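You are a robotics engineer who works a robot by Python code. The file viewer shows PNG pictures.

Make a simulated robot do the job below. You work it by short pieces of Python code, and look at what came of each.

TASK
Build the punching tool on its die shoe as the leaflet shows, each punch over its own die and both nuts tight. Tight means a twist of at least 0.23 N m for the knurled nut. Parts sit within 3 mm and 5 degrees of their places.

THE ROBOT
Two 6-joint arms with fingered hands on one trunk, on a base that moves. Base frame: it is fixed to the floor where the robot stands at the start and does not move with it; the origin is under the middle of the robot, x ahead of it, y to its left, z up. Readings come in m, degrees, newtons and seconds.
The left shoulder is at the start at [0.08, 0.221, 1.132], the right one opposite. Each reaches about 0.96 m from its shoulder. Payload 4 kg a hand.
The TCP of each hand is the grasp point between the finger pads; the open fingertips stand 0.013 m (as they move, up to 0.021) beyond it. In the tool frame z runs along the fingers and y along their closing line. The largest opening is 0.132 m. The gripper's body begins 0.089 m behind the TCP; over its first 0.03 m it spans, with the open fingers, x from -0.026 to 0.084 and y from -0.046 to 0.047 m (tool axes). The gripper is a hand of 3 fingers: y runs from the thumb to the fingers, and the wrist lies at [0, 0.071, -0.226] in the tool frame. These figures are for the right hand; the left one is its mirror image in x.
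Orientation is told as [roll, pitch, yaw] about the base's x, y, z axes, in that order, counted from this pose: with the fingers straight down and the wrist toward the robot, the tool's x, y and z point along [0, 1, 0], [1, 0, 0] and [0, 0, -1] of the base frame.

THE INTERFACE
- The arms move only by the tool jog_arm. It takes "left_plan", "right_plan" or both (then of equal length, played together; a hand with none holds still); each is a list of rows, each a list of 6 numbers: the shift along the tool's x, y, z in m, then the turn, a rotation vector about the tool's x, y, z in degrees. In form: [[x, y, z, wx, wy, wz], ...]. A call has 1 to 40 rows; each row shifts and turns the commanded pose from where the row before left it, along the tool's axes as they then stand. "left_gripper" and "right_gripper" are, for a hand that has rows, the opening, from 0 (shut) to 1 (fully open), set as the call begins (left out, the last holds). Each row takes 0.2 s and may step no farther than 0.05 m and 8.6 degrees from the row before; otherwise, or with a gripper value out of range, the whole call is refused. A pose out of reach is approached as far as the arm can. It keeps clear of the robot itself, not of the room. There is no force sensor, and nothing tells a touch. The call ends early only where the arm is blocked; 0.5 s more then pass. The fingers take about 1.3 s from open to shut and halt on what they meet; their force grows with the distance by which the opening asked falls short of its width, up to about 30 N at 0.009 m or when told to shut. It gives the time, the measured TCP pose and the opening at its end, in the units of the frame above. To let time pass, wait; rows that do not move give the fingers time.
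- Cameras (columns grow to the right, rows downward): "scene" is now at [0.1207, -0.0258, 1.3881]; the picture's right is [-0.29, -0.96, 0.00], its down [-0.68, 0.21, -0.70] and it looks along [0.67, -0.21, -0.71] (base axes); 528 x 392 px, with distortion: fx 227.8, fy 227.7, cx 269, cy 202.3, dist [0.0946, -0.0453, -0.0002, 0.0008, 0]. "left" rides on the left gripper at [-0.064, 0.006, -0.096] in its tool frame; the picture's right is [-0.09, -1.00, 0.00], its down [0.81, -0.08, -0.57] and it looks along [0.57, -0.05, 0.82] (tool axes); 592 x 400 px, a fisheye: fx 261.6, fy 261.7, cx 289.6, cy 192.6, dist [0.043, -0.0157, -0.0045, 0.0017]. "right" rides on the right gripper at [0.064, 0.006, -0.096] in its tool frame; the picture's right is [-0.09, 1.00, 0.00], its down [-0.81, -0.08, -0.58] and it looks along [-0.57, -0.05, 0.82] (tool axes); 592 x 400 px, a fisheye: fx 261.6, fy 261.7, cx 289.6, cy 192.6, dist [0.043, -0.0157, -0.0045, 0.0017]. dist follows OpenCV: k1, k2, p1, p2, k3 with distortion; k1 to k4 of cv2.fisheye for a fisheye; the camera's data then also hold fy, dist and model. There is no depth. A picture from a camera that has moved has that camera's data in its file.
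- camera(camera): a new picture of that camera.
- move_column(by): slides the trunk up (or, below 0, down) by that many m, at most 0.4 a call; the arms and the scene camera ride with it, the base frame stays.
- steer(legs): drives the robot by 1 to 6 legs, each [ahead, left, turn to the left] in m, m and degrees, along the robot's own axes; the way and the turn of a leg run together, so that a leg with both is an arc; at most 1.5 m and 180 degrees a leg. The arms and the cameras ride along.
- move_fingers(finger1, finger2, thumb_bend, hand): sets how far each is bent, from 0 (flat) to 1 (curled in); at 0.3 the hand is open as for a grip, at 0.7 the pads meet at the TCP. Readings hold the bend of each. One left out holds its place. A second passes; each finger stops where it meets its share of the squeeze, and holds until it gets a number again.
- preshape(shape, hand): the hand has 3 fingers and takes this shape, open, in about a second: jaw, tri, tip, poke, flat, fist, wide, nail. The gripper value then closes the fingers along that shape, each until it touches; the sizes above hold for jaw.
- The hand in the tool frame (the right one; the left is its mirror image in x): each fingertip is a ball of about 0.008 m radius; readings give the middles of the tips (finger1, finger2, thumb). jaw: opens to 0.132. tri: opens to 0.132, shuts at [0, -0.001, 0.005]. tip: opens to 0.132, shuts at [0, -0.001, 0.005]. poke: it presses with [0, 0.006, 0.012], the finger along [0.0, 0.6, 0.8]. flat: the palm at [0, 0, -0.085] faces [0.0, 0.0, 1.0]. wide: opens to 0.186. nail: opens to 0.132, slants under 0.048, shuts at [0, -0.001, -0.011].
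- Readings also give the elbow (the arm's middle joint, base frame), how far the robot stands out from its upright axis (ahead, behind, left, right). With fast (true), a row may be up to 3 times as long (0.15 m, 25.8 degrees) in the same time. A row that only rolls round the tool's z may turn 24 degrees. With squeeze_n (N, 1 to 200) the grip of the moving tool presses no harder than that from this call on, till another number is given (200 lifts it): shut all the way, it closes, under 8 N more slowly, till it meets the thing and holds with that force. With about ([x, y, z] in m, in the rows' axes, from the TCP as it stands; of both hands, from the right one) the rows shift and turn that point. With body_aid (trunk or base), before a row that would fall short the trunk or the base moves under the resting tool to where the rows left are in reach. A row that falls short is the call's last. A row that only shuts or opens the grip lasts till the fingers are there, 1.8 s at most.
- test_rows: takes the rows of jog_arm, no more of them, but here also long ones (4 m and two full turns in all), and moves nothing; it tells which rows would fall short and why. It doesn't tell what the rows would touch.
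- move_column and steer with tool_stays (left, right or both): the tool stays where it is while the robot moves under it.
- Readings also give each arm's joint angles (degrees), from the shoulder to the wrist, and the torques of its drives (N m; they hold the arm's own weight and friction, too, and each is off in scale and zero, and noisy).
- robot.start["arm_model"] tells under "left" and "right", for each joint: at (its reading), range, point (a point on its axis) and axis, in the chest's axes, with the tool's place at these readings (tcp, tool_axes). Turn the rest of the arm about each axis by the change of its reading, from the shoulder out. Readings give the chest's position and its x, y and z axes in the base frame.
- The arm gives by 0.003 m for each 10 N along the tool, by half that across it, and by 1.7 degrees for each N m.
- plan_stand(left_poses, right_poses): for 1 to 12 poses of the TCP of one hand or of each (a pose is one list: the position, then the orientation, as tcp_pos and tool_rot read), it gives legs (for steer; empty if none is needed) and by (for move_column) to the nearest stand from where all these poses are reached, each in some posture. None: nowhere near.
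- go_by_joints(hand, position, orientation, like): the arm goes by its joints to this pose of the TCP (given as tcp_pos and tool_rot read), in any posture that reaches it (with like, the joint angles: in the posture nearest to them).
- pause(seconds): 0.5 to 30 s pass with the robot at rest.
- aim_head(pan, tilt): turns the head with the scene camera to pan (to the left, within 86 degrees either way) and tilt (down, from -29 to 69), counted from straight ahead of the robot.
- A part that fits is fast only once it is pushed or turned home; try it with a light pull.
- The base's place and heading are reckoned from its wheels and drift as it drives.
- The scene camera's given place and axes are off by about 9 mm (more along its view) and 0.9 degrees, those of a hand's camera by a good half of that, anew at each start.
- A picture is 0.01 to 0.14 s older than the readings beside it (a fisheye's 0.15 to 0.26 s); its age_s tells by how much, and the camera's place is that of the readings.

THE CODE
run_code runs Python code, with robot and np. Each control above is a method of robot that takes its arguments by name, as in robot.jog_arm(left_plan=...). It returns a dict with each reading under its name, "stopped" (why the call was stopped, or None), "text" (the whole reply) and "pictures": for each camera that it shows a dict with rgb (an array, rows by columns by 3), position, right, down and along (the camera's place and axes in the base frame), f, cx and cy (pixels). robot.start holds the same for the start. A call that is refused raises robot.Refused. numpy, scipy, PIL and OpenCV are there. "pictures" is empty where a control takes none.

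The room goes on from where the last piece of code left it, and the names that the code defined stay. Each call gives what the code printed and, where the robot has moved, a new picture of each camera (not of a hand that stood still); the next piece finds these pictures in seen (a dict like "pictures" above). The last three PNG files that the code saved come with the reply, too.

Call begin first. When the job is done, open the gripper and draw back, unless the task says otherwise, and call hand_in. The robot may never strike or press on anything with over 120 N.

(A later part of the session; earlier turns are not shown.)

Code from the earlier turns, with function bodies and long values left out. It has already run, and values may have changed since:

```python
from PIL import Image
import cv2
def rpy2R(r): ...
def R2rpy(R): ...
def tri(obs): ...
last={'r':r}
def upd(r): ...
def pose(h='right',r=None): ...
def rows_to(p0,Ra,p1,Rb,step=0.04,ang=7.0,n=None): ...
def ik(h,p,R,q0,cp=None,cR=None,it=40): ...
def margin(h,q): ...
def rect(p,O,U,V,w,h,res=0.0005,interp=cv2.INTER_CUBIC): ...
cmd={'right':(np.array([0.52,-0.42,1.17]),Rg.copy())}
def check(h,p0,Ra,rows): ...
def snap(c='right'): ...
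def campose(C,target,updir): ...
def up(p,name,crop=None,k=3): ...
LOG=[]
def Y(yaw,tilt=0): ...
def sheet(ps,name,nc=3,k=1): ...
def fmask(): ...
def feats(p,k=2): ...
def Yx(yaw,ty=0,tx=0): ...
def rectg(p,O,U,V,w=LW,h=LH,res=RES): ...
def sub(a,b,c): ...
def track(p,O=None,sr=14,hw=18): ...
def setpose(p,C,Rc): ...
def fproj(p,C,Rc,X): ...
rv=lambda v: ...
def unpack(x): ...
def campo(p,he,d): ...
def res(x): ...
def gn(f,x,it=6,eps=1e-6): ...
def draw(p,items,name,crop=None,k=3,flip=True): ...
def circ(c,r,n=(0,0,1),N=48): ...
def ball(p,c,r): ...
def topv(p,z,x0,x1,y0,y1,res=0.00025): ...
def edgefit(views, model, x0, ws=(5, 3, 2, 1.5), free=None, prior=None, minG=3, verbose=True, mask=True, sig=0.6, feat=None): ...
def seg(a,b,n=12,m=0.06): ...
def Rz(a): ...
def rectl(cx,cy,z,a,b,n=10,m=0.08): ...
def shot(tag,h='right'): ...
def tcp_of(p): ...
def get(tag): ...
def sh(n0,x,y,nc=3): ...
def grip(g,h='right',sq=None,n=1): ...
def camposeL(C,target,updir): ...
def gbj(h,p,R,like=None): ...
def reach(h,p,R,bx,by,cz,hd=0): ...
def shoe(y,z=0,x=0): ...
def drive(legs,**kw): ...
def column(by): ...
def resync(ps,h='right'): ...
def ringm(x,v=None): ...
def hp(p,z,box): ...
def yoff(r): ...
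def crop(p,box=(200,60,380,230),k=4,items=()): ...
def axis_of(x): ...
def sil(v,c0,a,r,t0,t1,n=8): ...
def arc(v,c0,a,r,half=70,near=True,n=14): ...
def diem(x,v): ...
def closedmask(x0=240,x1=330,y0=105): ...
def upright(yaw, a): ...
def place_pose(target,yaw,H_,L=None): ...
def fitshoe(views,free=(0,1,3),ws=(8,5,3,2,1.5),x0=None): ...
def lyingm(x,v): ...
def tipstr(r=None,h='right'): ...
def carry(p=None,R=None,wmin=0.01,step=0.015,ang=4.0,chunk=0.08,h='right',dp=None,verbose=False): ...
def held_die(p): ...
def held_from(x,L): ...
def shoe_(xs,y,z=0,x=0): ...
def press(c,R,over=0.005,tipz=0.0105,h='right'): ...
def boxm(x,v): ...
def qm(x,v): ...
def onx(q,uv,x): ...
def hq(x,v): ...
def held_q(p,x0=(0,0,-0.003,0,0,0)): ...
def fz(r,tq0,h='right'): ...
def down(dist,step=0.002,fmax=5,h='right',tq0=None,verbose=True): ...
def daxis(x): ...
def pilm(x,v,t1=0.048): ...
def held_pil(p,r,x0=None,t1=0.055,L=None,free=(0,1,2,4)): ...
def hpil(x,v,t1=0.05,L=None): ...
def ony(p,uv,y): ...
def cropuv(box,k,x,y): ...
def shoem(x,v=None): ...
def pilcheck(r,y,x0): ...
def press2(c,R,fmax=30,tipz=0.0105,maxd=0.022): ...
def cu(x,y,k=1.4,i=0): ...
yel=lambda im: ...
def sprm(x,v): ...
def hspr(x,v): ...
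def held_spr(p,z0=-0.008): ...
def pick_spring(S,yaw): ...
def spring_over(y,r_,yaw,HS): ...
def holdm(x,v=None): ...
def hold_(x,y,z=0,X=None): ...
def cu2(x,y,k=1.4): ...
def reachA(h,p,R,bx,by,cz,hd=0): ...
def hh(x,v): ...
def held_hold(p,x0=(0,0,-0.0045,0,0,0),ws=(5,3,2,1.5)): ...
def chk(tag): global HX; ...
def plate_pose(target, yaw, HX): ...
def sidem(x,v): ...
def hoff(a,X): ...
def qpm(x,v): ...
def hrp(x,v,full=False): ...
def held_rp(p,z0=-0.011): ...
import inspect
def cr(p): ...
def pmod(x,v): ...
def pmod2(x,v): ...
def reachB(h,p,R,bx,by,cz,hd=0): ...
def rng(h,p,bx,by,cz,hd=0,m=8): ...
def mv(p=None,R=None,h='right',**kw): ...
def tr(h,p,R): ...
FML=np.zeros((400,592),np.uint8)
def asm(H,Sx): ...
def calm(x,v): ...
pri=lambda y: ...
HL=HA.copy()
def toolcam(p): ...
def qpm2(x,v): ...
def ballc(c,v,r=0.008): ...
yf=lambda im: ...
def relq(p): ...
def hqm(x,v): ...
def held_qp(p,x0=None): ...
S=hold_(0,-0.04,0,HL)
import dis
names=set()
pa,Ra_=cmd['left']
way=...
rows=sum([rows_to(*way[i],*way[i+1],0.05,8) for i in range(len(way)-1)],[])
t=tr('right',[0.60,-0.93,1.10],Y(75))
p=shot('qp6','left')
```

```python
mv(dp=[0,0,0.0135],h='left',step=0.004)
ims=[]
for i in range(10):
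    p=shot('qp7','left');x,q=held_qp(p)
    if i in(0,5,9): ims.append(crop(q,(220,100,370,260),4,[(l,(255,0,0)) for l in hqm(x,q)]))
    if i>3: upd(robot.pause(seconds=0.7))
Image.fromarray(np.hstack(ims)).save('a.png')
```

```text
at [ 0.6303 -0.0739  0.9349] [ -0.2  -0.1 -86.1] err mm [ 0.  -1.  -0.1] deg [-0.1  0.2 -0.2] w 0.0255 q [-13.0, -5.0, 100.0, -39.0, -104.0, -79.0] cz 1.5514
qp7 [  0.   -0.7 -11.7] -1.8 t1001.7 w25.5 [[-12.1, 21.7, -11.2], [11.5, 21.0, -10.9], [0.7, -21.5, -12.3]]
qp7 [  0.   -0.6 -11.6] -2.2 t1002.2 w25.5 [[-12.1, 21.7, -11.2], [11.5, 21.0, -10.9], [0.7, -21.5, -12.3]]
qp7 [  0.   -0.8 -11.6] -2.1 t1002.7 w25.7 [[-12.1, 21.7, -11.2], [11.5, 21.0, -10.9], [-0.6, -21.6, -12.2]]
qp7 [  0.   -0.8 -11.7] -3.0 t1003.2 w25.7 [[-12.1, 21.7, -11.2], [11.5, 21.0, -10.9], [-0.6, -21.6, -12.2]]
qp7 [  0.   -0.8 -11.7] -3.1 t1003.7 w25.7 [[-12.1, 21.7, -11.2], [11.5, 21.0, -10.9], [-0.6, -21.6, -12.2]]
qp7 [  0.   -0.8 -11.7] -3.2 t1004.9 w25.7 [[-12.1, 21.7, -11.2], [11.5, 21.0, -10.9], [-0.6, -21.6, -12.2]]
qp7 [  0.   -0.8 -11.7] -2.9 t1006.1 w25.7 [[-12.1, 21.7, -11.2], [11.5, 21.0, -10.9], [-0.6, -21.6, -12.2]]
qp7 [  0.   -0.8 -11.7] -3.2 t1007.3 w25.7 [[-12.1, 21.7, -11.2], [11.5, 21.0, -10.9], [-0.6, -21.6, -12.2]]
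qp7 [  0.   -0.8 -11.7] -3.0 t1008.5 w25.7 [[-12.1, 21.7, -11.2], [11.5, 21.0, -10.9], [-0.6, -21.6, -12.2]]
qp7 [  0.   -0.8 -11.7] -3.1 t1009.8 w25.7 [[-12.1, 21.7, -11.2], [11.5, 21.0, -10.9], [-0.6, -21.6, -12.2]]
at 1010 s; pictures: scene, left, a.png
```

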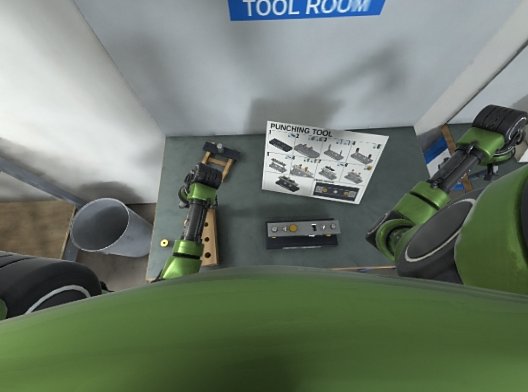

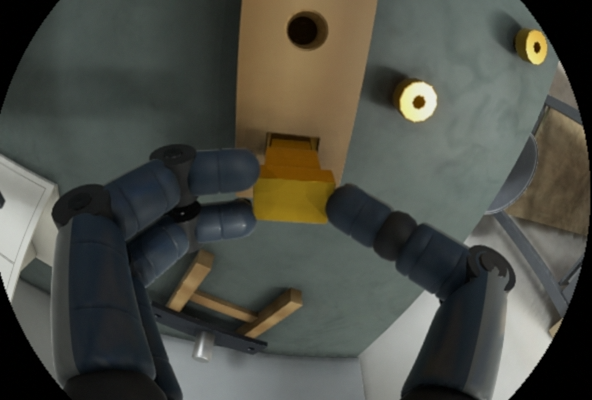

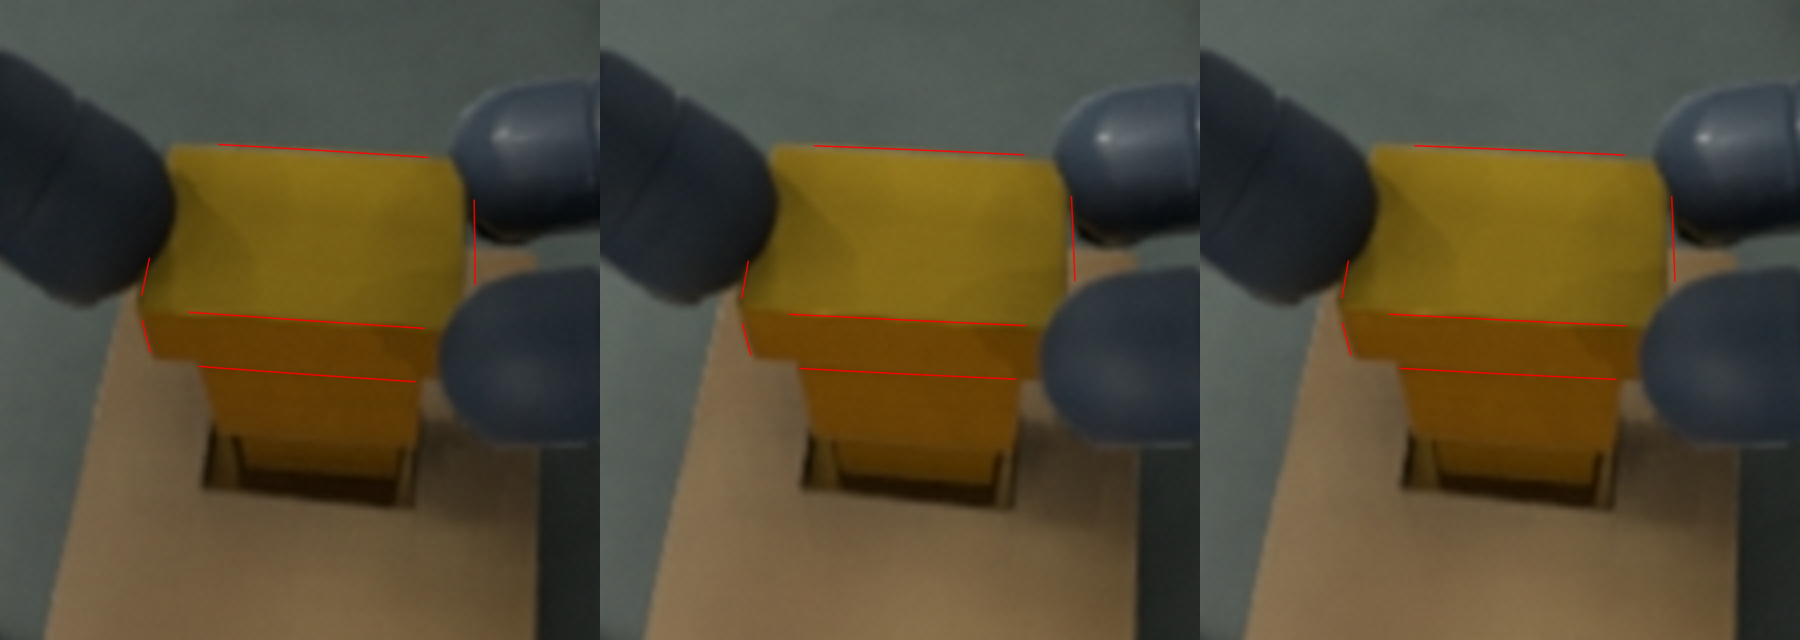

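```python
pa=cmd['left'][0]
carry(np.r_[pa[:2],0.965],h='left',wmin=0.022,step=0.005)
carry([0.60,-0.15,1.0],Y(-130),h='left',wmin=0.022,step=0.008,ang=3,chunk=0.12)
p=shot('qp8','left');x,q=held_qp(p)
carry([0.58,-0.35,1.012],Y(-182.3),h='left',wmin=0.022,step=0.008,ang=3,chunk=0.12)
carry([0.56,-0.489,1.012],h='left',wmin=0.022,step=0.008,chunk=0.2)
carry(np.r_[S[:2],1.005],h='left',wmin=0.022,step=0.006)
p=shot('qp9','left');x,q=held_qp(p)
draw(p,[(l,(255,0,0)) for l in holdm(HL)],'a.png',(190,60,400,280),5)
```

```text
at [ 0.6295 -0.0738  0.966 ] [ -0.2  -0.1 -86.1] err mm [-0.8 -0.9  1. ] deg [-0.1  0.2 -0.2] w 0.0257 q [-13.0, -5.0, 104.0, -40.0, -108.0, -83.0] cz 1.5514
   t1012.2 w25.7 [[-12.1, 21.7, -11.2], [11.5, 21.0, -10.9], [-0.6, -21.6, -12.2]]
at [ 0.5987 -0.1505  1.0004] [  -0.1   -0.2 -129.9] err mm [-1.3 -0.5  0.4] deg [-0.1  0.2  0.1] w 0.0257 q [-28.0, -13.0, 118.0, -39.0, -94.0, -108.0] cz 1.5514
   t1016.5 w25.7 [[-12.1, 21.7, -11.2], [11.5, 21.0, -10.9], [-0.6, -21.6, -12.2]]
qp8 [  0.   -0.9 -11.5] -2.2 t1017.0 w25.7 [[-12.1, 21.7, -11.2], [11.5, 21.0, -10.9], [-0.6, -21.6, -12.2]]
at [ 0.5807 -0.3502  1.012 ] [  0.   -0.1 177.8] err mm [ 0.7 -0.2  0. ] deg [0.  0.1 0.1] w 0.0252 q [-53.0, -4.0, 110.0, -30.0, -80.0, -131.0] cz 1.5521
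   t1023.8 w25.2 [[-12.1, 21.7, -11.2], [11.5, 21.0, -10.9], [-0.6, -21.6, -12.2]]
at [ 0.5597 -0.4892  1.011 ] [ -0.1  -0.1 177.8] err mm [-0.3 -0.2 -1. ] deg [0.1 0.1 0.1] w 0.0252 q [-66.0, 13.0, 90.0, -35.0, -84.0, -119.0] cz 1.553
   t1027.9 w25.2 [[-12.1, 21.7, -11.2], [11.5, 21.0, -10.9], [-0.6, -21.6, -12.2]]
at [ 0.5047 -0.495   1.0057] [ -0.1  -0.1 177.8] err mm [-1.4 -4.6  0.7] deg [0.1 0.1 0.1] w 0.0252 q [-72.0, 10.0, 93.0, -37.0, -88.0, -114.0] cz 1.553
   t1030.4 w25.2 [[-12.1, 21.7, -11.2], [11.5, 21.0, -10.9], [-0.6, -21.6, -12.2]]
qp9 [  0.   -0.7 -10.9] -2.9 t1030.9 w25.2 [[-12.1, 21.7, -11.2], [11.5, 21.0, -10.9], [-0.6, -21.6, -12.2]]
at 1031 s; pictures: scene, left, a.png
```

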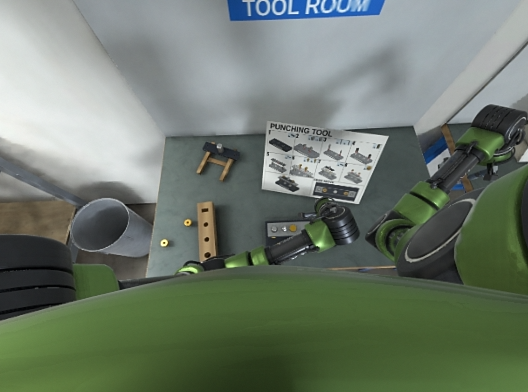

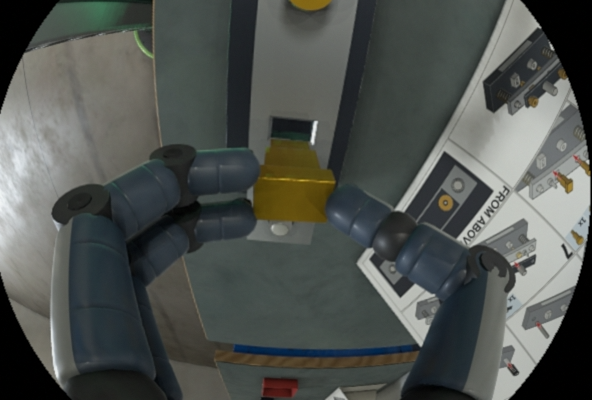

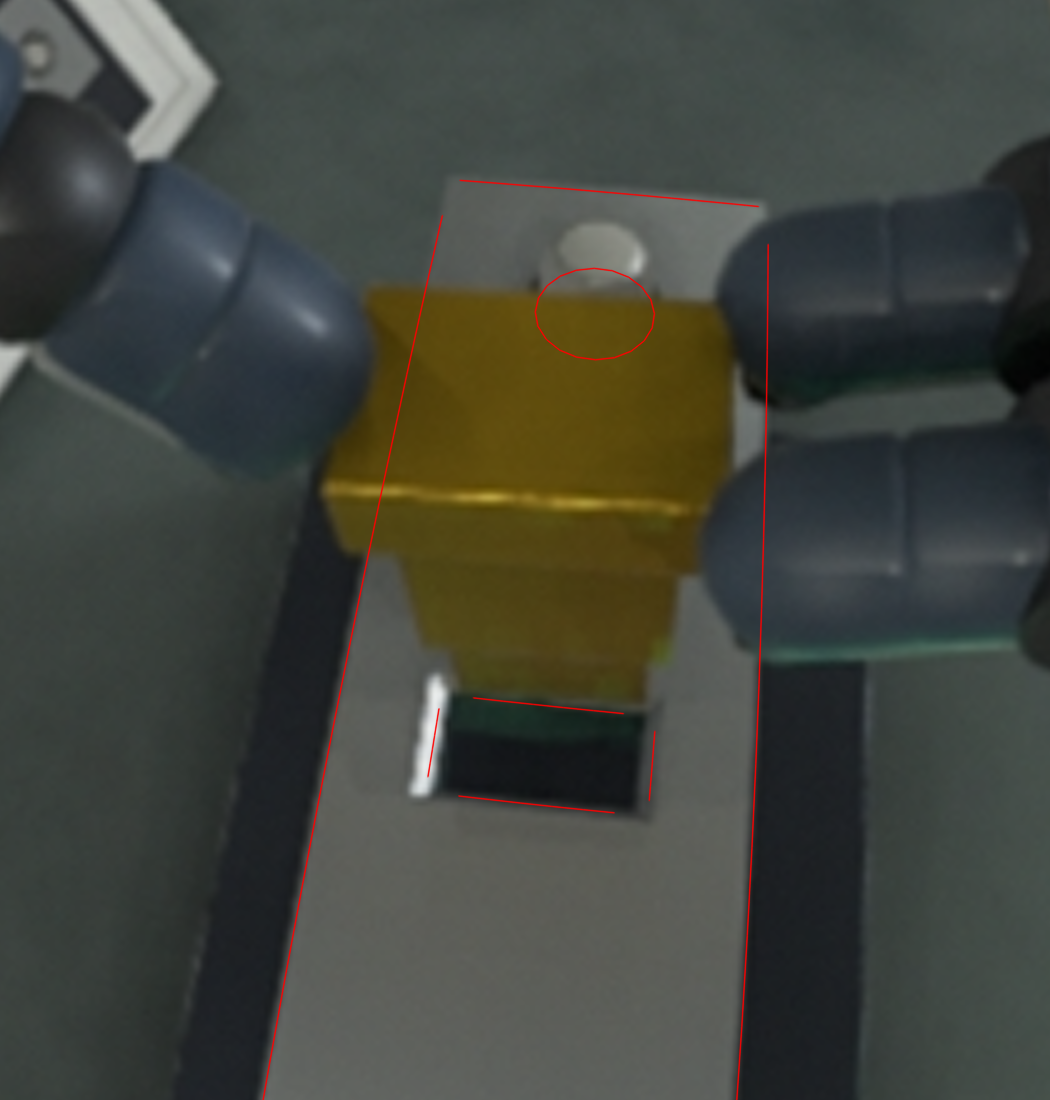

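```python
def cpx(X,Y_,box,k): return np.array([box[2]-(X+0.5)/k-0.5,box[3]-(Y_+0.5)/k-0.5])
def fullq(x,v):
    R=rv(np.array([x[4],x[5],x[3]]));w,l=0.0198,0.0299;bw,bl,bz,tw,tl_,tz=x[6:12]
    ls=[seg([-w/2,-l/2,0],[-w/2,l/2,0],10,0.15),seg([w/2,-l/2,0],[w/2,l/2,0],10,0.15),seg([-w/2,-l/2,0.0098],[-w/2,l/2,0.0098],10,0.15),seg([-w/2,l/2,0],[w/2,l/2,0],6,0.3),seg([-w/2,-l/2,0],[-w/2*0.4,-l/2,0],3,0.2),seg([-w/2,-l/2,0],[-w/2,-l/2,0.0098],3,0.2)]
    for s in (-1,1): ls+=[seg([-bw/2,s*bl/2,0.021],[-bw/2,s*bl/2,bz-0.002],6,0),seg([-tw/2,s*tl_/2,tz-0.008],[-tw/2,s*tl_/2,tz-0.001],4,0)]
    ls+=[seg([-tw/2,-tl_/2,tz],[-tw/2,tl_/2,tz],8,0.1),seg([-bw/2,-bl/2,bz],[-bw/2,bl/2,bz],8,0.02)]
    return [l@R.T+x[:3] for l in ls]
ims=[]
for v in [get('qp7'),get('qp8'),get('qp9')]:
    q=toolcam(v);q['mask']=None
    x0=np.array([0,-0.0005,-0.0115,-0.03,0,0,0.012,0.024,0.035,0.008,0.020,0.0513])
    x=edgefit([q],fullq,x0,ws=(4,3,2,1.5),free=[0,1,2,3,4,5,7,8,10],minG=1.5,prior=lambda y:[(y[0])/0.0004,(y[7]-0.024)/0.001,(y[10]-0.02)/0.001])
    print((x[:3]*1000).round(1),np.degrees(x[3:6]).round(1),(x[6:]*1000).round(1),'tip',((x[:3]+rv(np.array([x[4],x[5],x[3]]))@[0,0,0.0513])*1000).round(1))
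    ims.append(crop(q,(230,110,350,240),5,[(l,(255,0,0)) for l in fullq(x,q)]))
XQ=x
Image.fromarray(np.hstack(ims)).save('a.png')
```

```text
edgefit n 76 med|r| 0.25
[  0.5  -0.9 -11.3] [ 0.1 -1.5 -2.9] [12.  23.2 32.3  8.  20.6 51.3] tip [-2.1  0.4 39.9]
edgefit n 76 med|r| 0.21
[  0.9  -1.1 -10.1] [-0.9 -1.2  1.3] [12.  24.1 37.3  8.  20.  51.3] tip [ 2.1 -0.1 41.2]
edgefit n 73 med|r| 0.17
[ 0.8 -1.2 -9.8] [-1.3 -1.8  0.7] [12.  23.9 35.1  8.  20.1 51.3] tip [ 1.5  0.4 41.5]
at 1031 s; pictures: a.png
```

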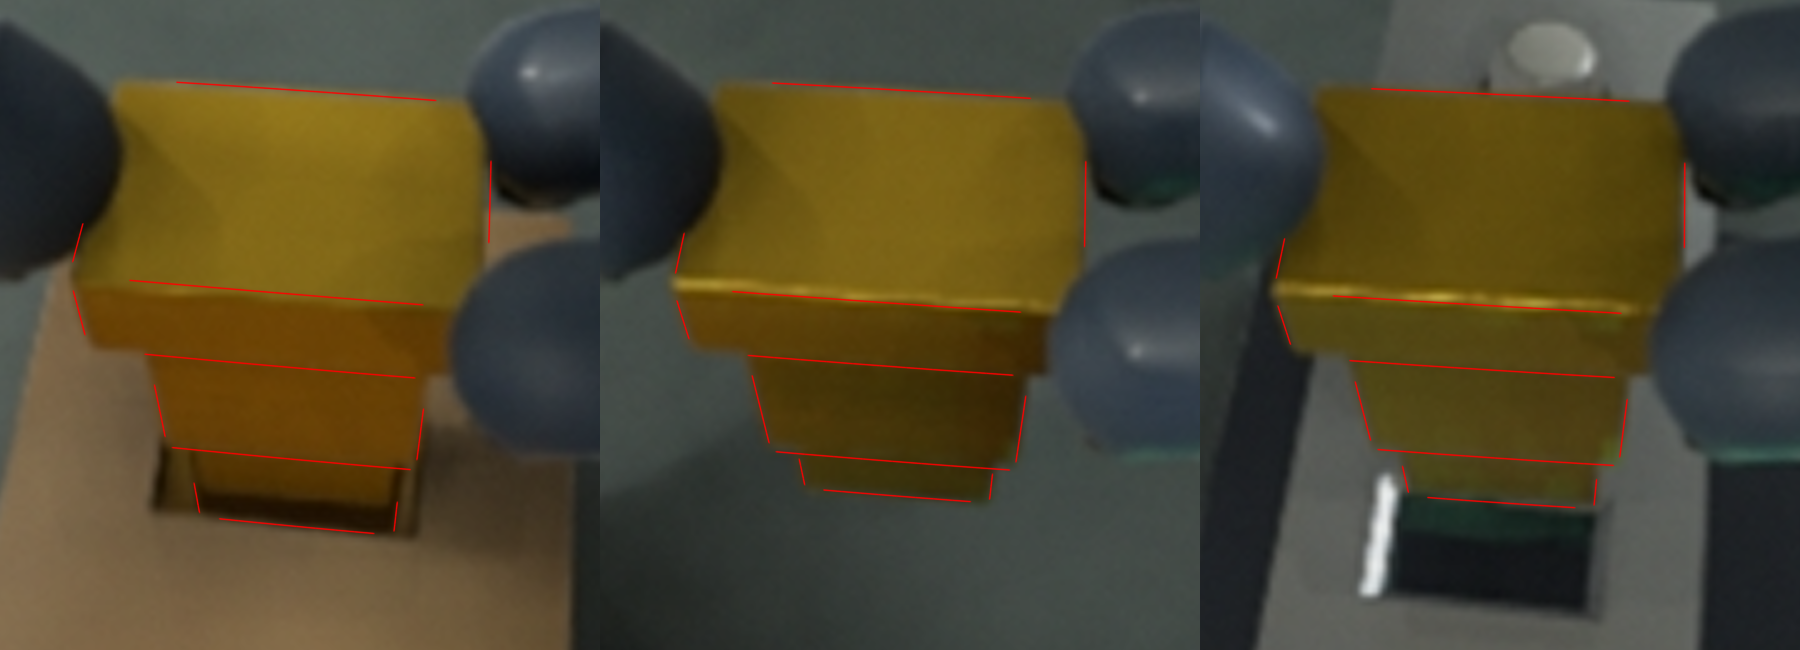

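```python
Rrel=rv(np.radians([-1.5,0.5,-1.0]));cq=np.array([0.0005,-0.001,-0.0105]);tipq=cq+Rrel@[0,0,0.0513]
RT_=Y(180+HL[3])@Rrel.T
def slotrel(p):
    m=FML.copy();cv2.fillPoly(m,[np.array([(150,140),(255,140),(262,137),(322,137),(340,175),(440,220),(440,280),(150,280)],np.int32)],0)
    H=edgefit([dict(p,mask=m)],lambda x,v:holdm(x)[:4]+[circ(hold_(0,0.0397,0.01,x),0.012,N=20)],HL,ws=(3,2,1.5),free=[0,1],verbose=False,minG=2.5)
    pt,Rt=tcp_of(p);d=pt+Rt@tipq-hold_(0,-0.04,0,H);print(p['tag'],'tip-slot',(d*1000).round(1),'H',((H[:2]-HL[:2])*1000).round(1));return d,H
d,H=slotrel(get('qp9'))
resync([get('qp9')],'left')
carry(S+[0,0,0.004]-RT_@tipq,RT_,h='left',wmin=0.022,step=0.003,ang=1)
p=shot('qp10','left');d,H=slotrel(p)
draw(p,[(l,(255,0,0)) for l in holdm(H)],'a.png',(220,80,370,240),6)
```

```text
qp9 tip-slot [-1.  -3.1 14.1] H [ 0.2 -1.5]
resync [-0.3 -3.7  0.4] [0.06 0.14 0.13]
at [ 0.5061 -0.4867  0.9946] [ -0.4   1.8 176.7] err mm [ 0.7  3.1 -0.7] deg [-0.1 -0.3 -0. ] w 0.0252 q [-73.0, 9.0, 92.0, -39.0, -86.0, -113.0] cz 1.553
   t1032.0 w25.2 [[-12.1, 21.7, -11.2], [11.5, 21.0, -10.9], [-0.6, -21.6, -12.2]]
qp10 tip-slot [0.6 2.1 3.5] H [-0.2  0.3]
at 1033 s; pictures: scene, left, a.png
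```

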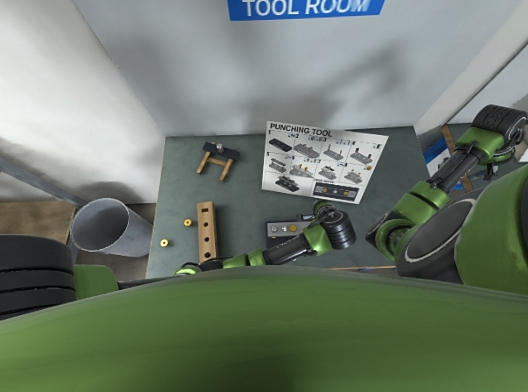

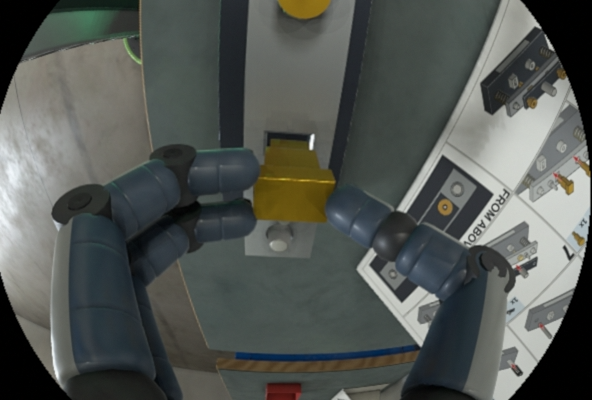

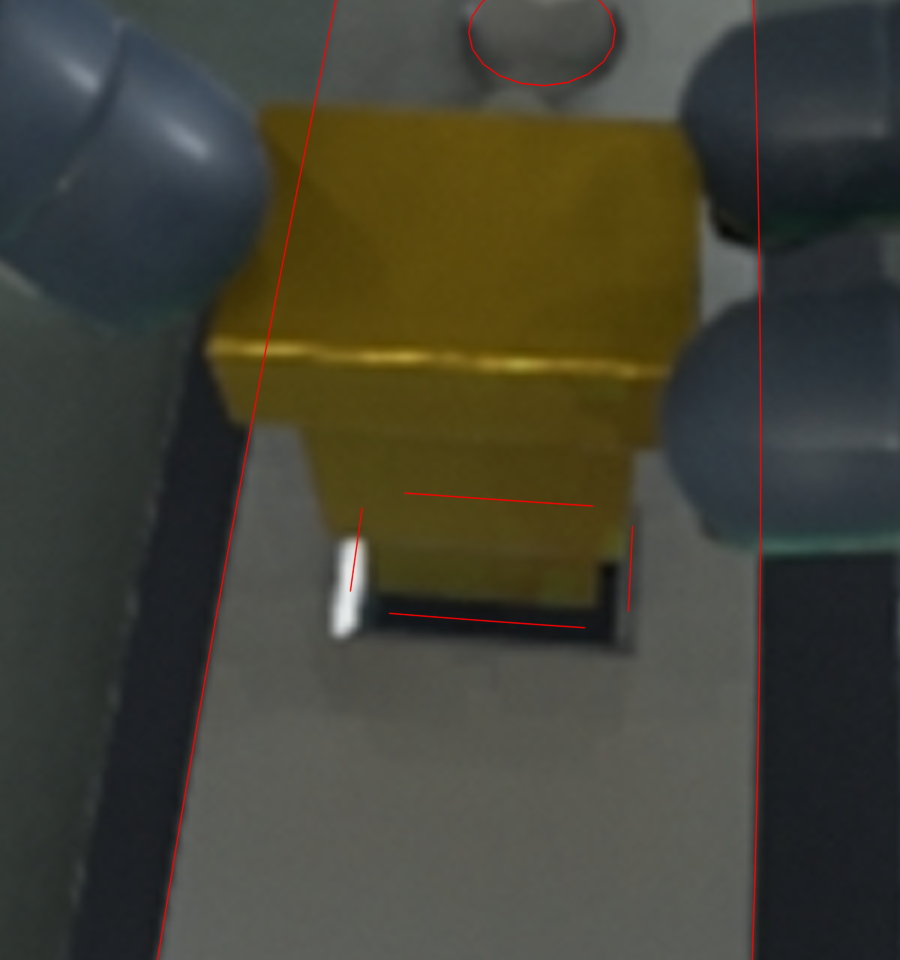

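```python
mv(dp=[-0.0005,-0.0012,0],h='left',quiet=True)
ok,tq=down(0.010,0.0025,fmax=3.5,h='left')
p=shot('qp11','left');d,H=slotrel(p);x,q=held_qp(p)
a=draw(p,[],None,(220,80,370,240),5)
if ok: ok,tq=down(0.006,0.002,fmax=3.5,h='left',tq0=tq)
p=shot('qp12','left');d,H=slotrel(p);x,q=held_qp(p)
b=draw(p,[],None,(220,80,370,240),5)
Image.fromarray(np.hstack([a,b])).save('a.png')
```

```text
down [(0.9928, -0.8, 0.4), (0.9903, -1.5, 0.2), (0.9878, -0.5, -0.0), (0.9853, 0.2, 0.2)] t1036.3 w25.2 [[-12.1, 21.7, -11.2], [11.5, 21.0, -10.9], [-0.6, -21.6, -12.2]]
qp11 tip-slot [ 0.1  1.  -6.1] H [ 0.6 -0.7]
qp11 [  0.   -0.8 -10.9] -2.7 t1036.8 w25.2 [[-12.1, 21.7, -11.2], [11.5, 21.0, -10.9], [-0.6, -21.6, -12.2]]
  down [(0.9833, -0.6, 0.3), (0.9813, 0.1, 0.8), (0.9793, -0.4, 1.1)] t1038.6 w25.2 [[-12.1, 21.7, -11.2], [11.5, 21.0, -10.9], [-0.6, -21.6, -12.2]]
qp12 tip-slot [ -0.1   1.2 -12.1] H [-0.1  0.9]
qp12 [  0.   -0.7 -10.9] -3.0 t1039.1 w25.2 [[-12.1, 21.7, -11.2], [11.5, 21.0, -10.9], [-0.6, -21.6, -12.2]]
at 1039 s; pictures: scene, left, a.png
```

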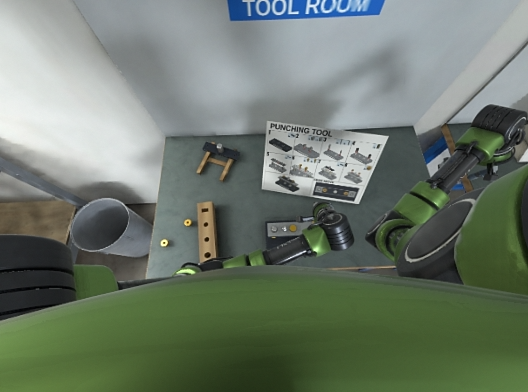

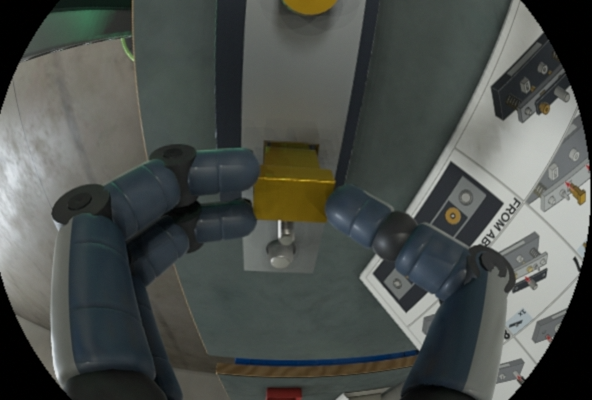

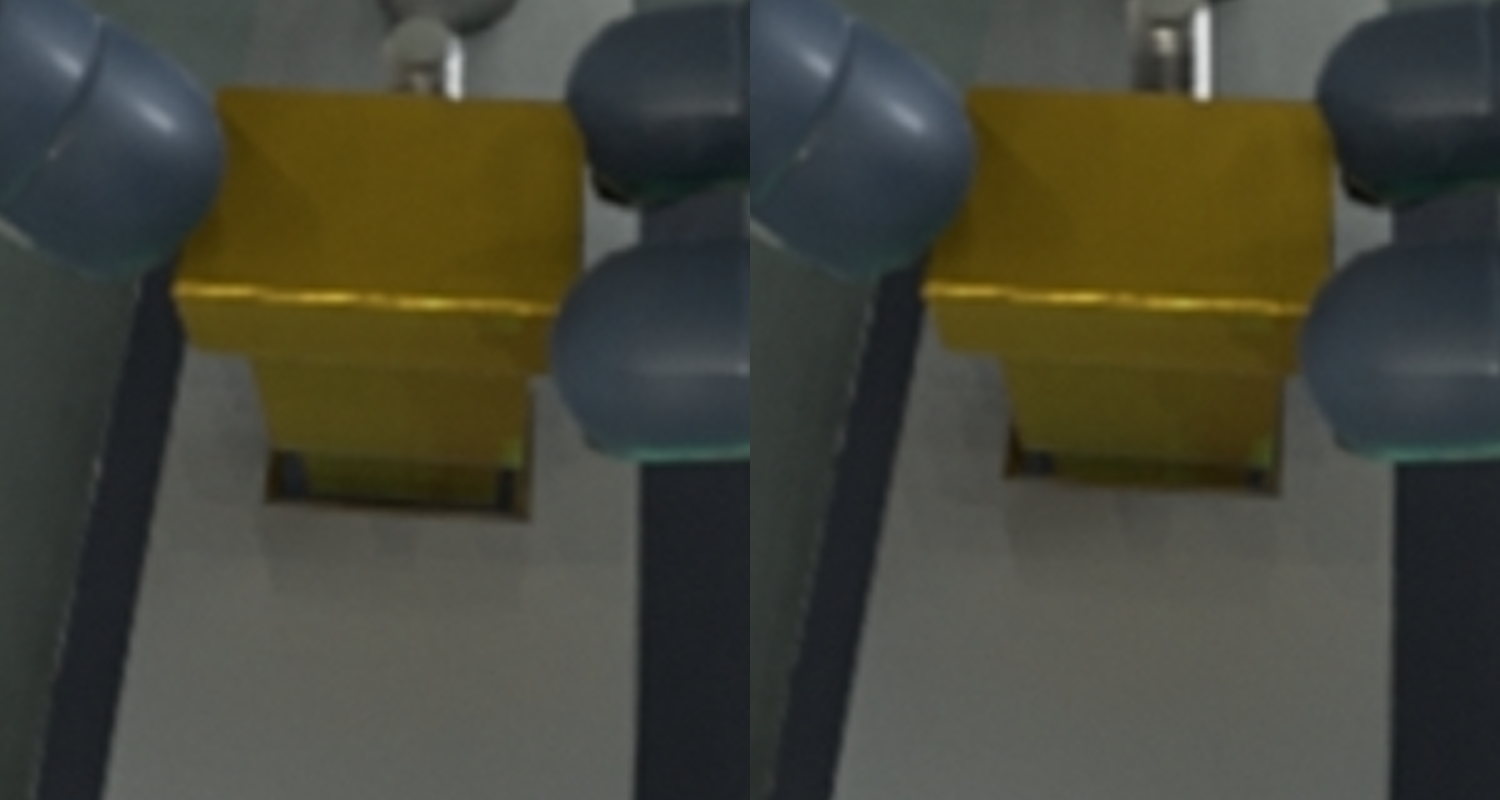

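```python
mv(dp=[0,-0.0005,0],h='left',quiet=True)
ok,tq=down(0.012,0.0015,fmax=4.5,h='left',tq0=tq)
p=shot('qp13','left');d,H=slotrel(p);x,q=held_qp(p)
a=draw(p,[],None,(220,80,370,240),5)
if ok: ok,tq=down(cmd['left'][0][2]-0.9505,0.0025,fmax=5,h='left',tq0=tq)
p=shot('qp14','left');d,H=slotrel(p);x,q=held_qp(p)
b=draw(p,[],None,(220,80,370,240),5)
Image.fromarray(np.hstack([a,b])).save('a.png')
```

```text
down [(0.9778, -0.8, 0.2), (0.9763, -0.5, 0.4), (0.9748, 0.1, 0.7), (0.9733, 0.4, 0.8), (0.9718, -0.6, 0.9), (0.9703, -0.4, -1.1), (0.9688, -0.6, 0.2), (0.9673, -1.9, 0.0)] t1044.0 w25.2 [[-12.1, 21.7, -11.2], [11.5, 21.0, -10.9], [-0.6, -21.6, -12.2]]
qp13 tip-slot [  0.5  -1.8 -25.3] H [-0.4  2.2]
qp13 [  0.   -0.8 -11. ] -3.3 t1044.5 w25.2 [[-12.1, 21.7, -11.2], [11.5, 21.0, -10.9], [-0.6, -21.6, -12.2]]
  down [(0.9649, 0.2, -0.4), (0.9625, -0.9, 1.3), (0.9601, -1.0, 0.6), (0.9577, 0.2, -0.4), (0.9553, -0.1, 1.9), (0.9529, 0.8, 4.7), (0.9505, 3.0, 8.3)] t1049.3 w12.4 [[-11.7, 13.6, -12.0], [12.0, 12.6, -11.9], [-0.1, -10.3, -15.7]]
qp14 tip-slot [ -0.1  -0.1 -36.9] H [-0.9 -0.9]
qp14 [  0.    0.7 -12.9] 4.3 t1049.8 w12.7 [[-11.7, 13.6, -12.0], [12.0, 12.6, -11.9], [-0.1, -10.3, -15.7]]
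at 1050 s; pictures: scene, left, a.png
```

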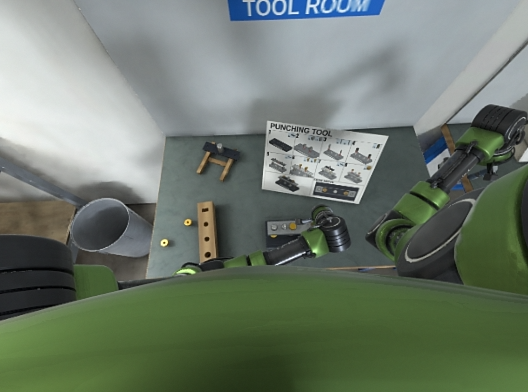

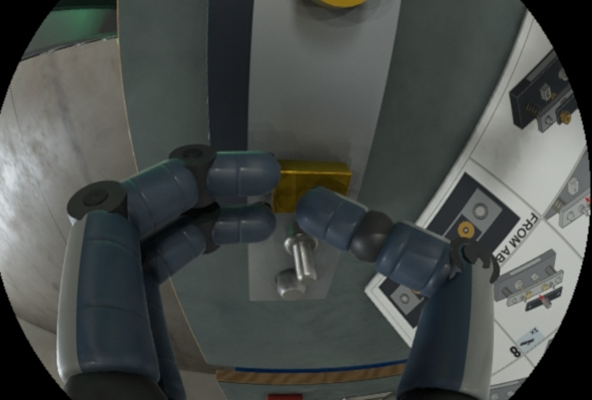

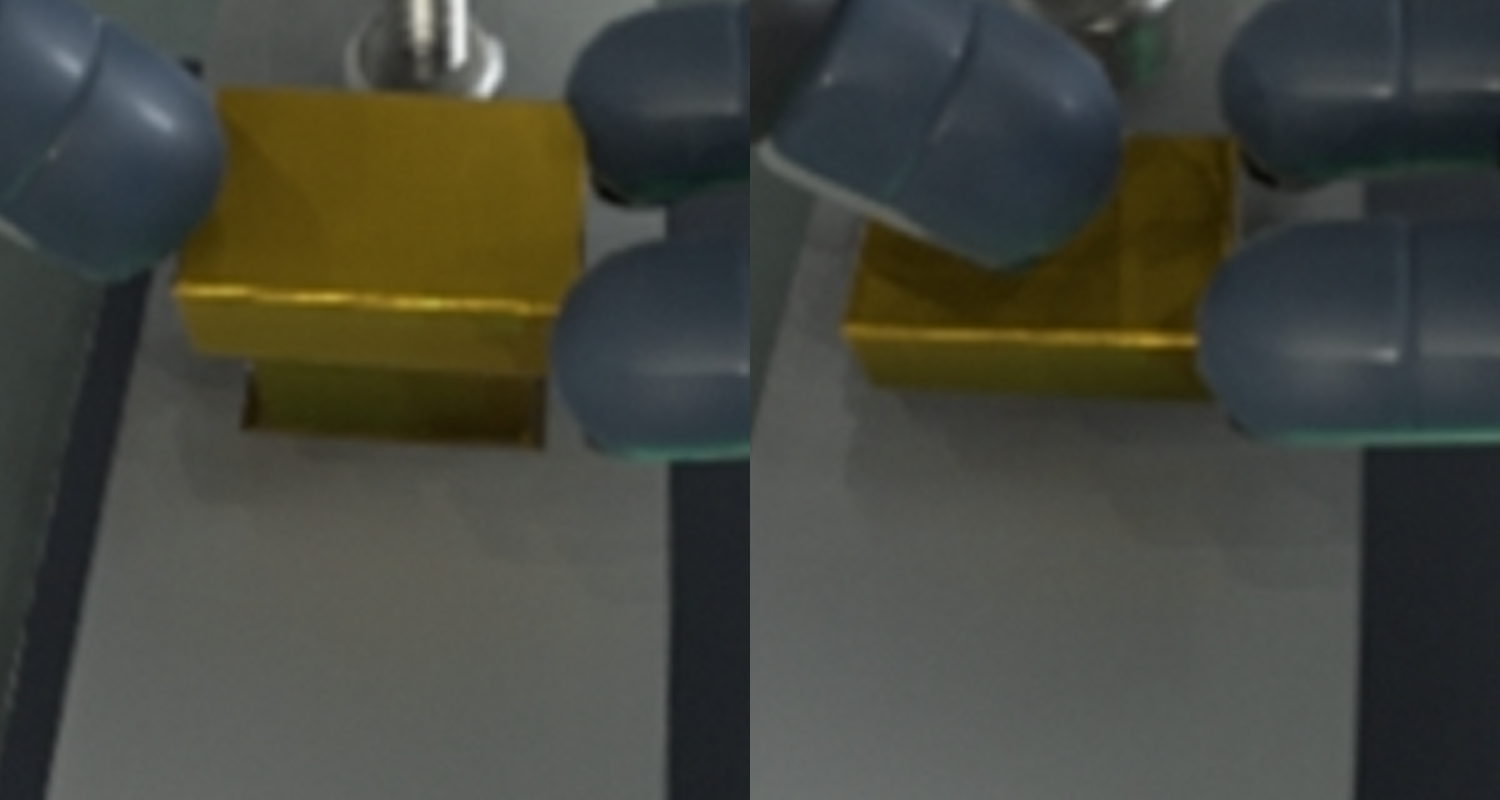

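```python
mv(dp=[0,0,0.012],h='left',g=0.3,step=0.003,quiet=True)
mv([0.507,-0.47,1.02],Y(-182.3),h='left',g=0.8,step=0.015)
n0=len(LOG);shot('c1','left')
mv([0.507,-0.50,1.01],Yx(-182.3,25),h='left',step=0.015,quiet=True);shot('c2','left')
mv([0.507,-0.41,1.02],Yx(-182.3,0),h='left',step=0.015,quiet=True);shot('c3','left')
def hm2(x,v):
    R=Rz(x[3]);ls=rectl(0,0,0,0.0501,0.2642,24,0.03)+[circ([x[4],0.04+x[5],x[6]],0.012,N=20)]+rectl(x[7],-0.04+x[8],x[9],0.030,0.020,6,0.1)
    return [l@R.T+x[:3] for l in ls]
vs=[dict(v,mask=FML) for v in LOG[n0:]]
x=edgefit(vs,hm2,np.r_[HL[:4],0,0,0.01,0,0,0.01],ws=(4,3,2,1.5),minG=2);print(x)
Image.fromarray(np.hstack([crop(v,(200,30,400,330),3,[(l,(255,0,0)) for l in hm2(x,v)]) for v in vs])).save('a.png')
```

```text
at [ 0.5068 -0.4674  1.0191] [  0.    0.3 177.7] err mm [-0.2  2.6 -0.9] deg [-0.  -0.3 -0. ] w 0.1062 q [-71.0, 7.0, 99.0, -37.0, -89.0, -117.0] cz 1.5523
edgefit n 275 med|r| 0.42
[ 0.509  -0.4518  0.9486 -2.7213 -0.0006  0.0014  0.0112  0.0005  0.0005  0.0088]
at 1058 s; pictures: scene, left, a.png
```

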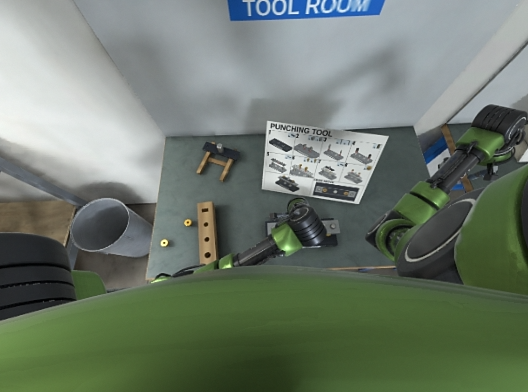

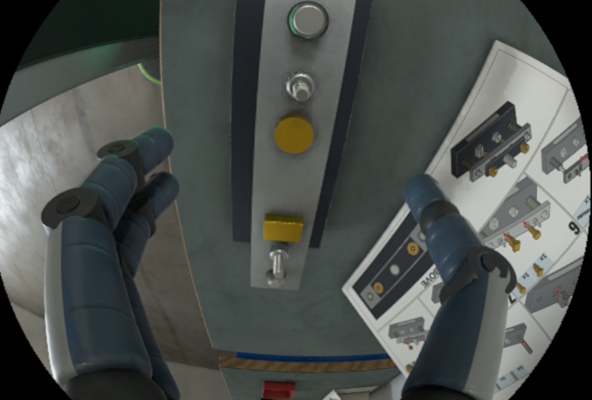

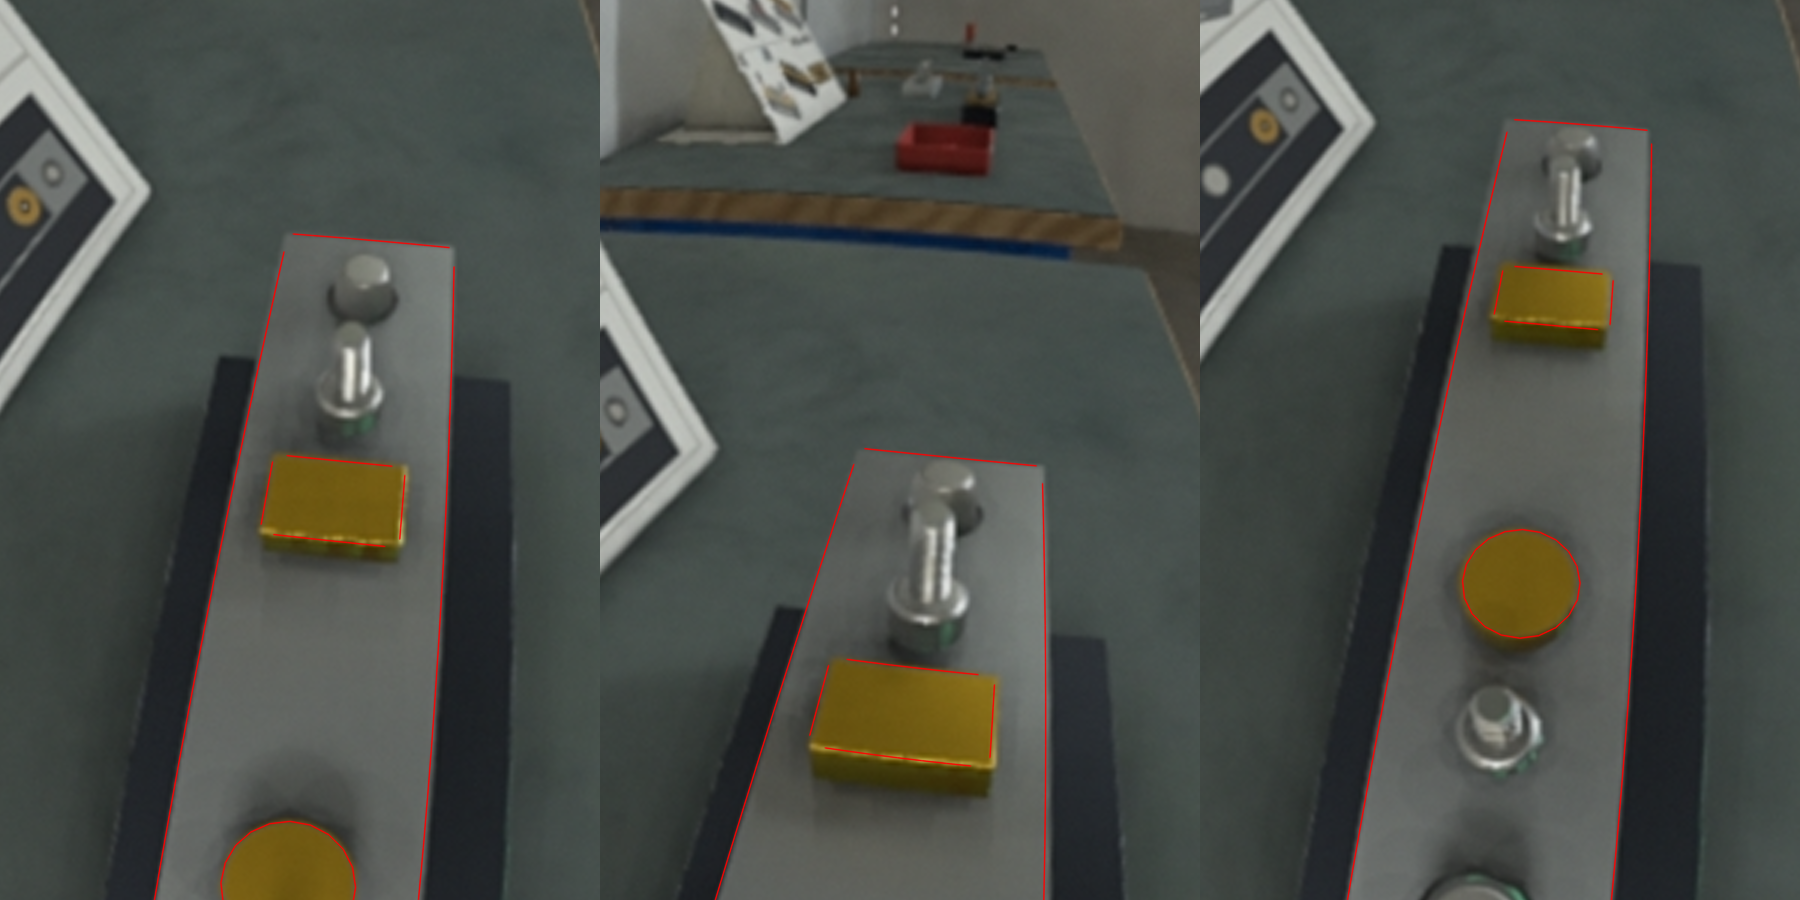

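```python
mv([0.60,-0.25,1.05],Y(-175),h='left',step=0.03,quiet=True)
r=upd(robot.preshape(shape='jaw',hand='left'))
mv([0.72,-0.14,1.05],Y(-165),h='left',step=0.03,g=0.5)
column(-0.04)
n0=len(LOG)
for p_,R_ in [([0.87,-0.13,1.0],Y(-165)),([0.90,-0.10,0.97],Y(-150)),([0.91,-0.14,0.96],Y(-170))]:
    t=tr('left',p_,R_)
    if 'every' not in t: print(t);continue
    mv(p_,R_,h='left',step=0.02);shot('tp','left')
sheet(LOG[n0:],'a.png',3,1)
```

```text
at [ 0.7221 -0.1369  1.0508] [   0.1   -0.2 -165.1] err mm [2.1 3.1 0.8] deg [-0.1  0.2 -0.1] w 0.0661 q [-14.0, -0.0, 114.0, -18.0, -78.0, -153.0] cz 1.553
right resid [-1.1  0.3  3.1]
left resid [0.8 1.7 1. ]
[0.2201, -0.2869, 1.5146] None
at [ 0.8705 -0.1282  0.9995] [   0.    -0.1 -165.2] err mm [ 0.5  1.8 -0.5] deg [-0.   0.1 -0.2] w 0.066 q [-9.0, 21.0, 84.0, -16.0, -68.0, -155.0] cz 1.5137
at [ 0.9001 -0.0979  0.9698] [   0.3    0.1 -150.3] err mm [ 0.1  2.1 -0.2] deg [-0.2 -0.2 -0.3] w 0.066 q [-7.0, 26.0, 71.0, -25.0, -65.0, -139.0] cz 1.5137
at [ 0.9112 -0.138   0.9602] [   0.     0.2 -170.2] err mm [1.2 2.  0.2] deg [ 0.  -0.2 -0.2] w 0.066 q [-9.0, 27.0, 68.0, -14.0, -57.0, -158.0] cz 1.5137
at 1069 s; pictures: scene, right, left, a.png
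```

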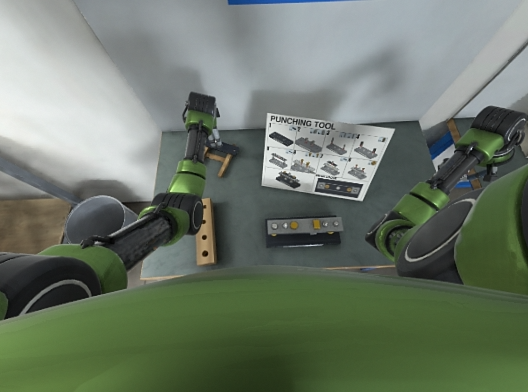

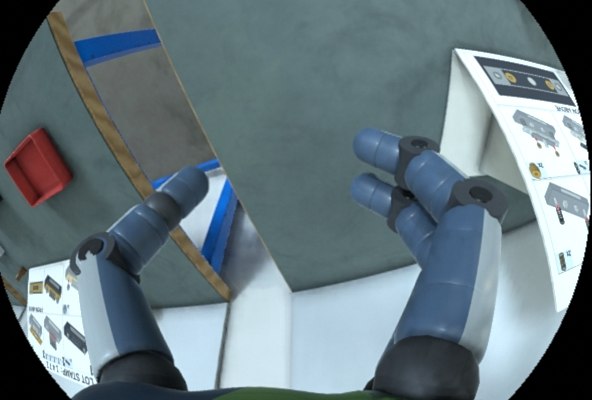

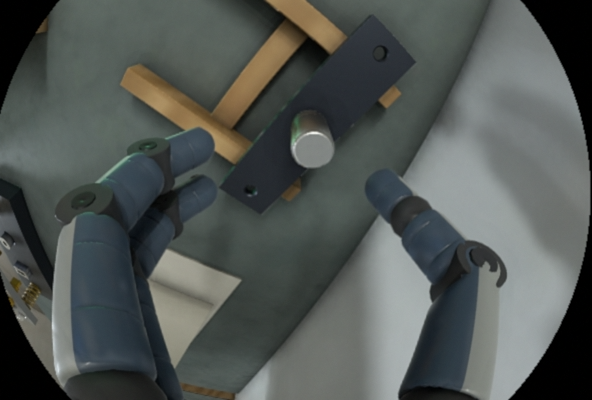

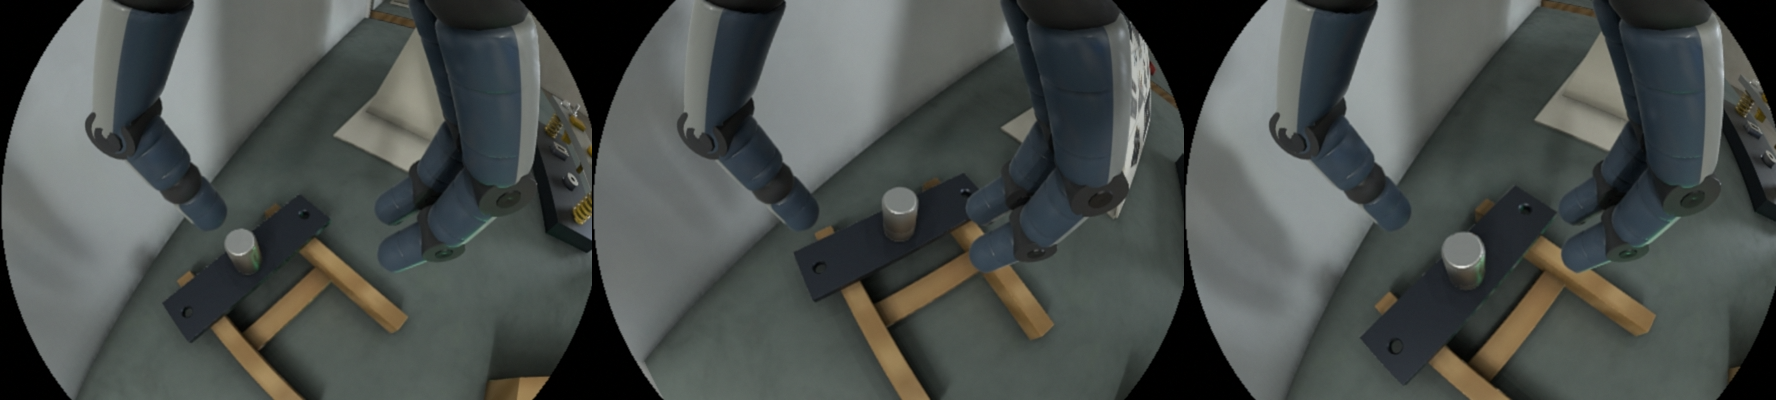

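```python
def T3(*xy): return tri([sh(n0,*a) for a in xy])
try:
    st=T3((240,243),(899,200),(1463,249));h1=T3((304,213),(965,190),(1524,209));h2=T3((187,313),(819,268),(1395,346));print(st,h1,h2)
except Exception as e: print(e)
```

```text
(array([ 0.9246, -0.1399,  0.9134]), [0.6, 1.2, 1.7]) (array([ 0.8965, -0.2027,  0.8806]), [0.9, 1.1, 1.4]) (array([ 0.9555, -0.0752,  0.8697]), [0.4, 0.3, 0.8])
at 1069 s; pictures: none, as the robot has not moved
```

```python
def tpm(x,v):
    # x: cx,cy,ztop,yaw,W,L,holey,holer,shank r,shank h
    R=Rz(x[3]);ls=rectl(0,0,0,x[4],x[5],16,0.05)+[circ([0,x[6],0],x[7],N=12),circ([0,-x[6],0],x[7],N=12)]
    ls=[l@R.T+x[:3] for l in ls];c=x[:3]+[0,0,x[9]];a=np.array([0,0,-1.])
    return ls+sil(v,c,a,x[8],0.004,x[9]-0.003,8)+[arc(v,c+a*0.0005,a,x[8],60,near=False),arc(v,x[:3],a,x[8],60)]
vs=[dict(v,mask=FML) for v in LOG[n0:n0+3]]
m=FML.copy();cv2.fillPoly(m,[np.array([(100,120),(222,120),(222,215),(100,330)],np.int32),np.array([(358,160),(450,160),(450,300),(358,220)],np.int32)],0);FML5=m
for v in vs: v['mask']=m
TP=edgefit(vs,tpm,[0.9246,-0.1399,0.878,-24.2,0.044,0.17,0.07,0.005,0.011,0.035],ws=(8,5,3,2,1.5),minG=2);print(TP)
Image.fromarray(np.vstack([crop(v,(170,0,450,230),3,[(l,(255,0,0)) for l in tpm(TP,v)]) for v in vs[1:]])).save('a.png')
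```

```text
edgefit n 308 med|r| 0.32
[  0.9253  -0.141    0.8717 -24.0806   0.047    0.1738   0.0723   0.0052   0.0125   0.0398]
at 1069 s; pictures: a.png
```

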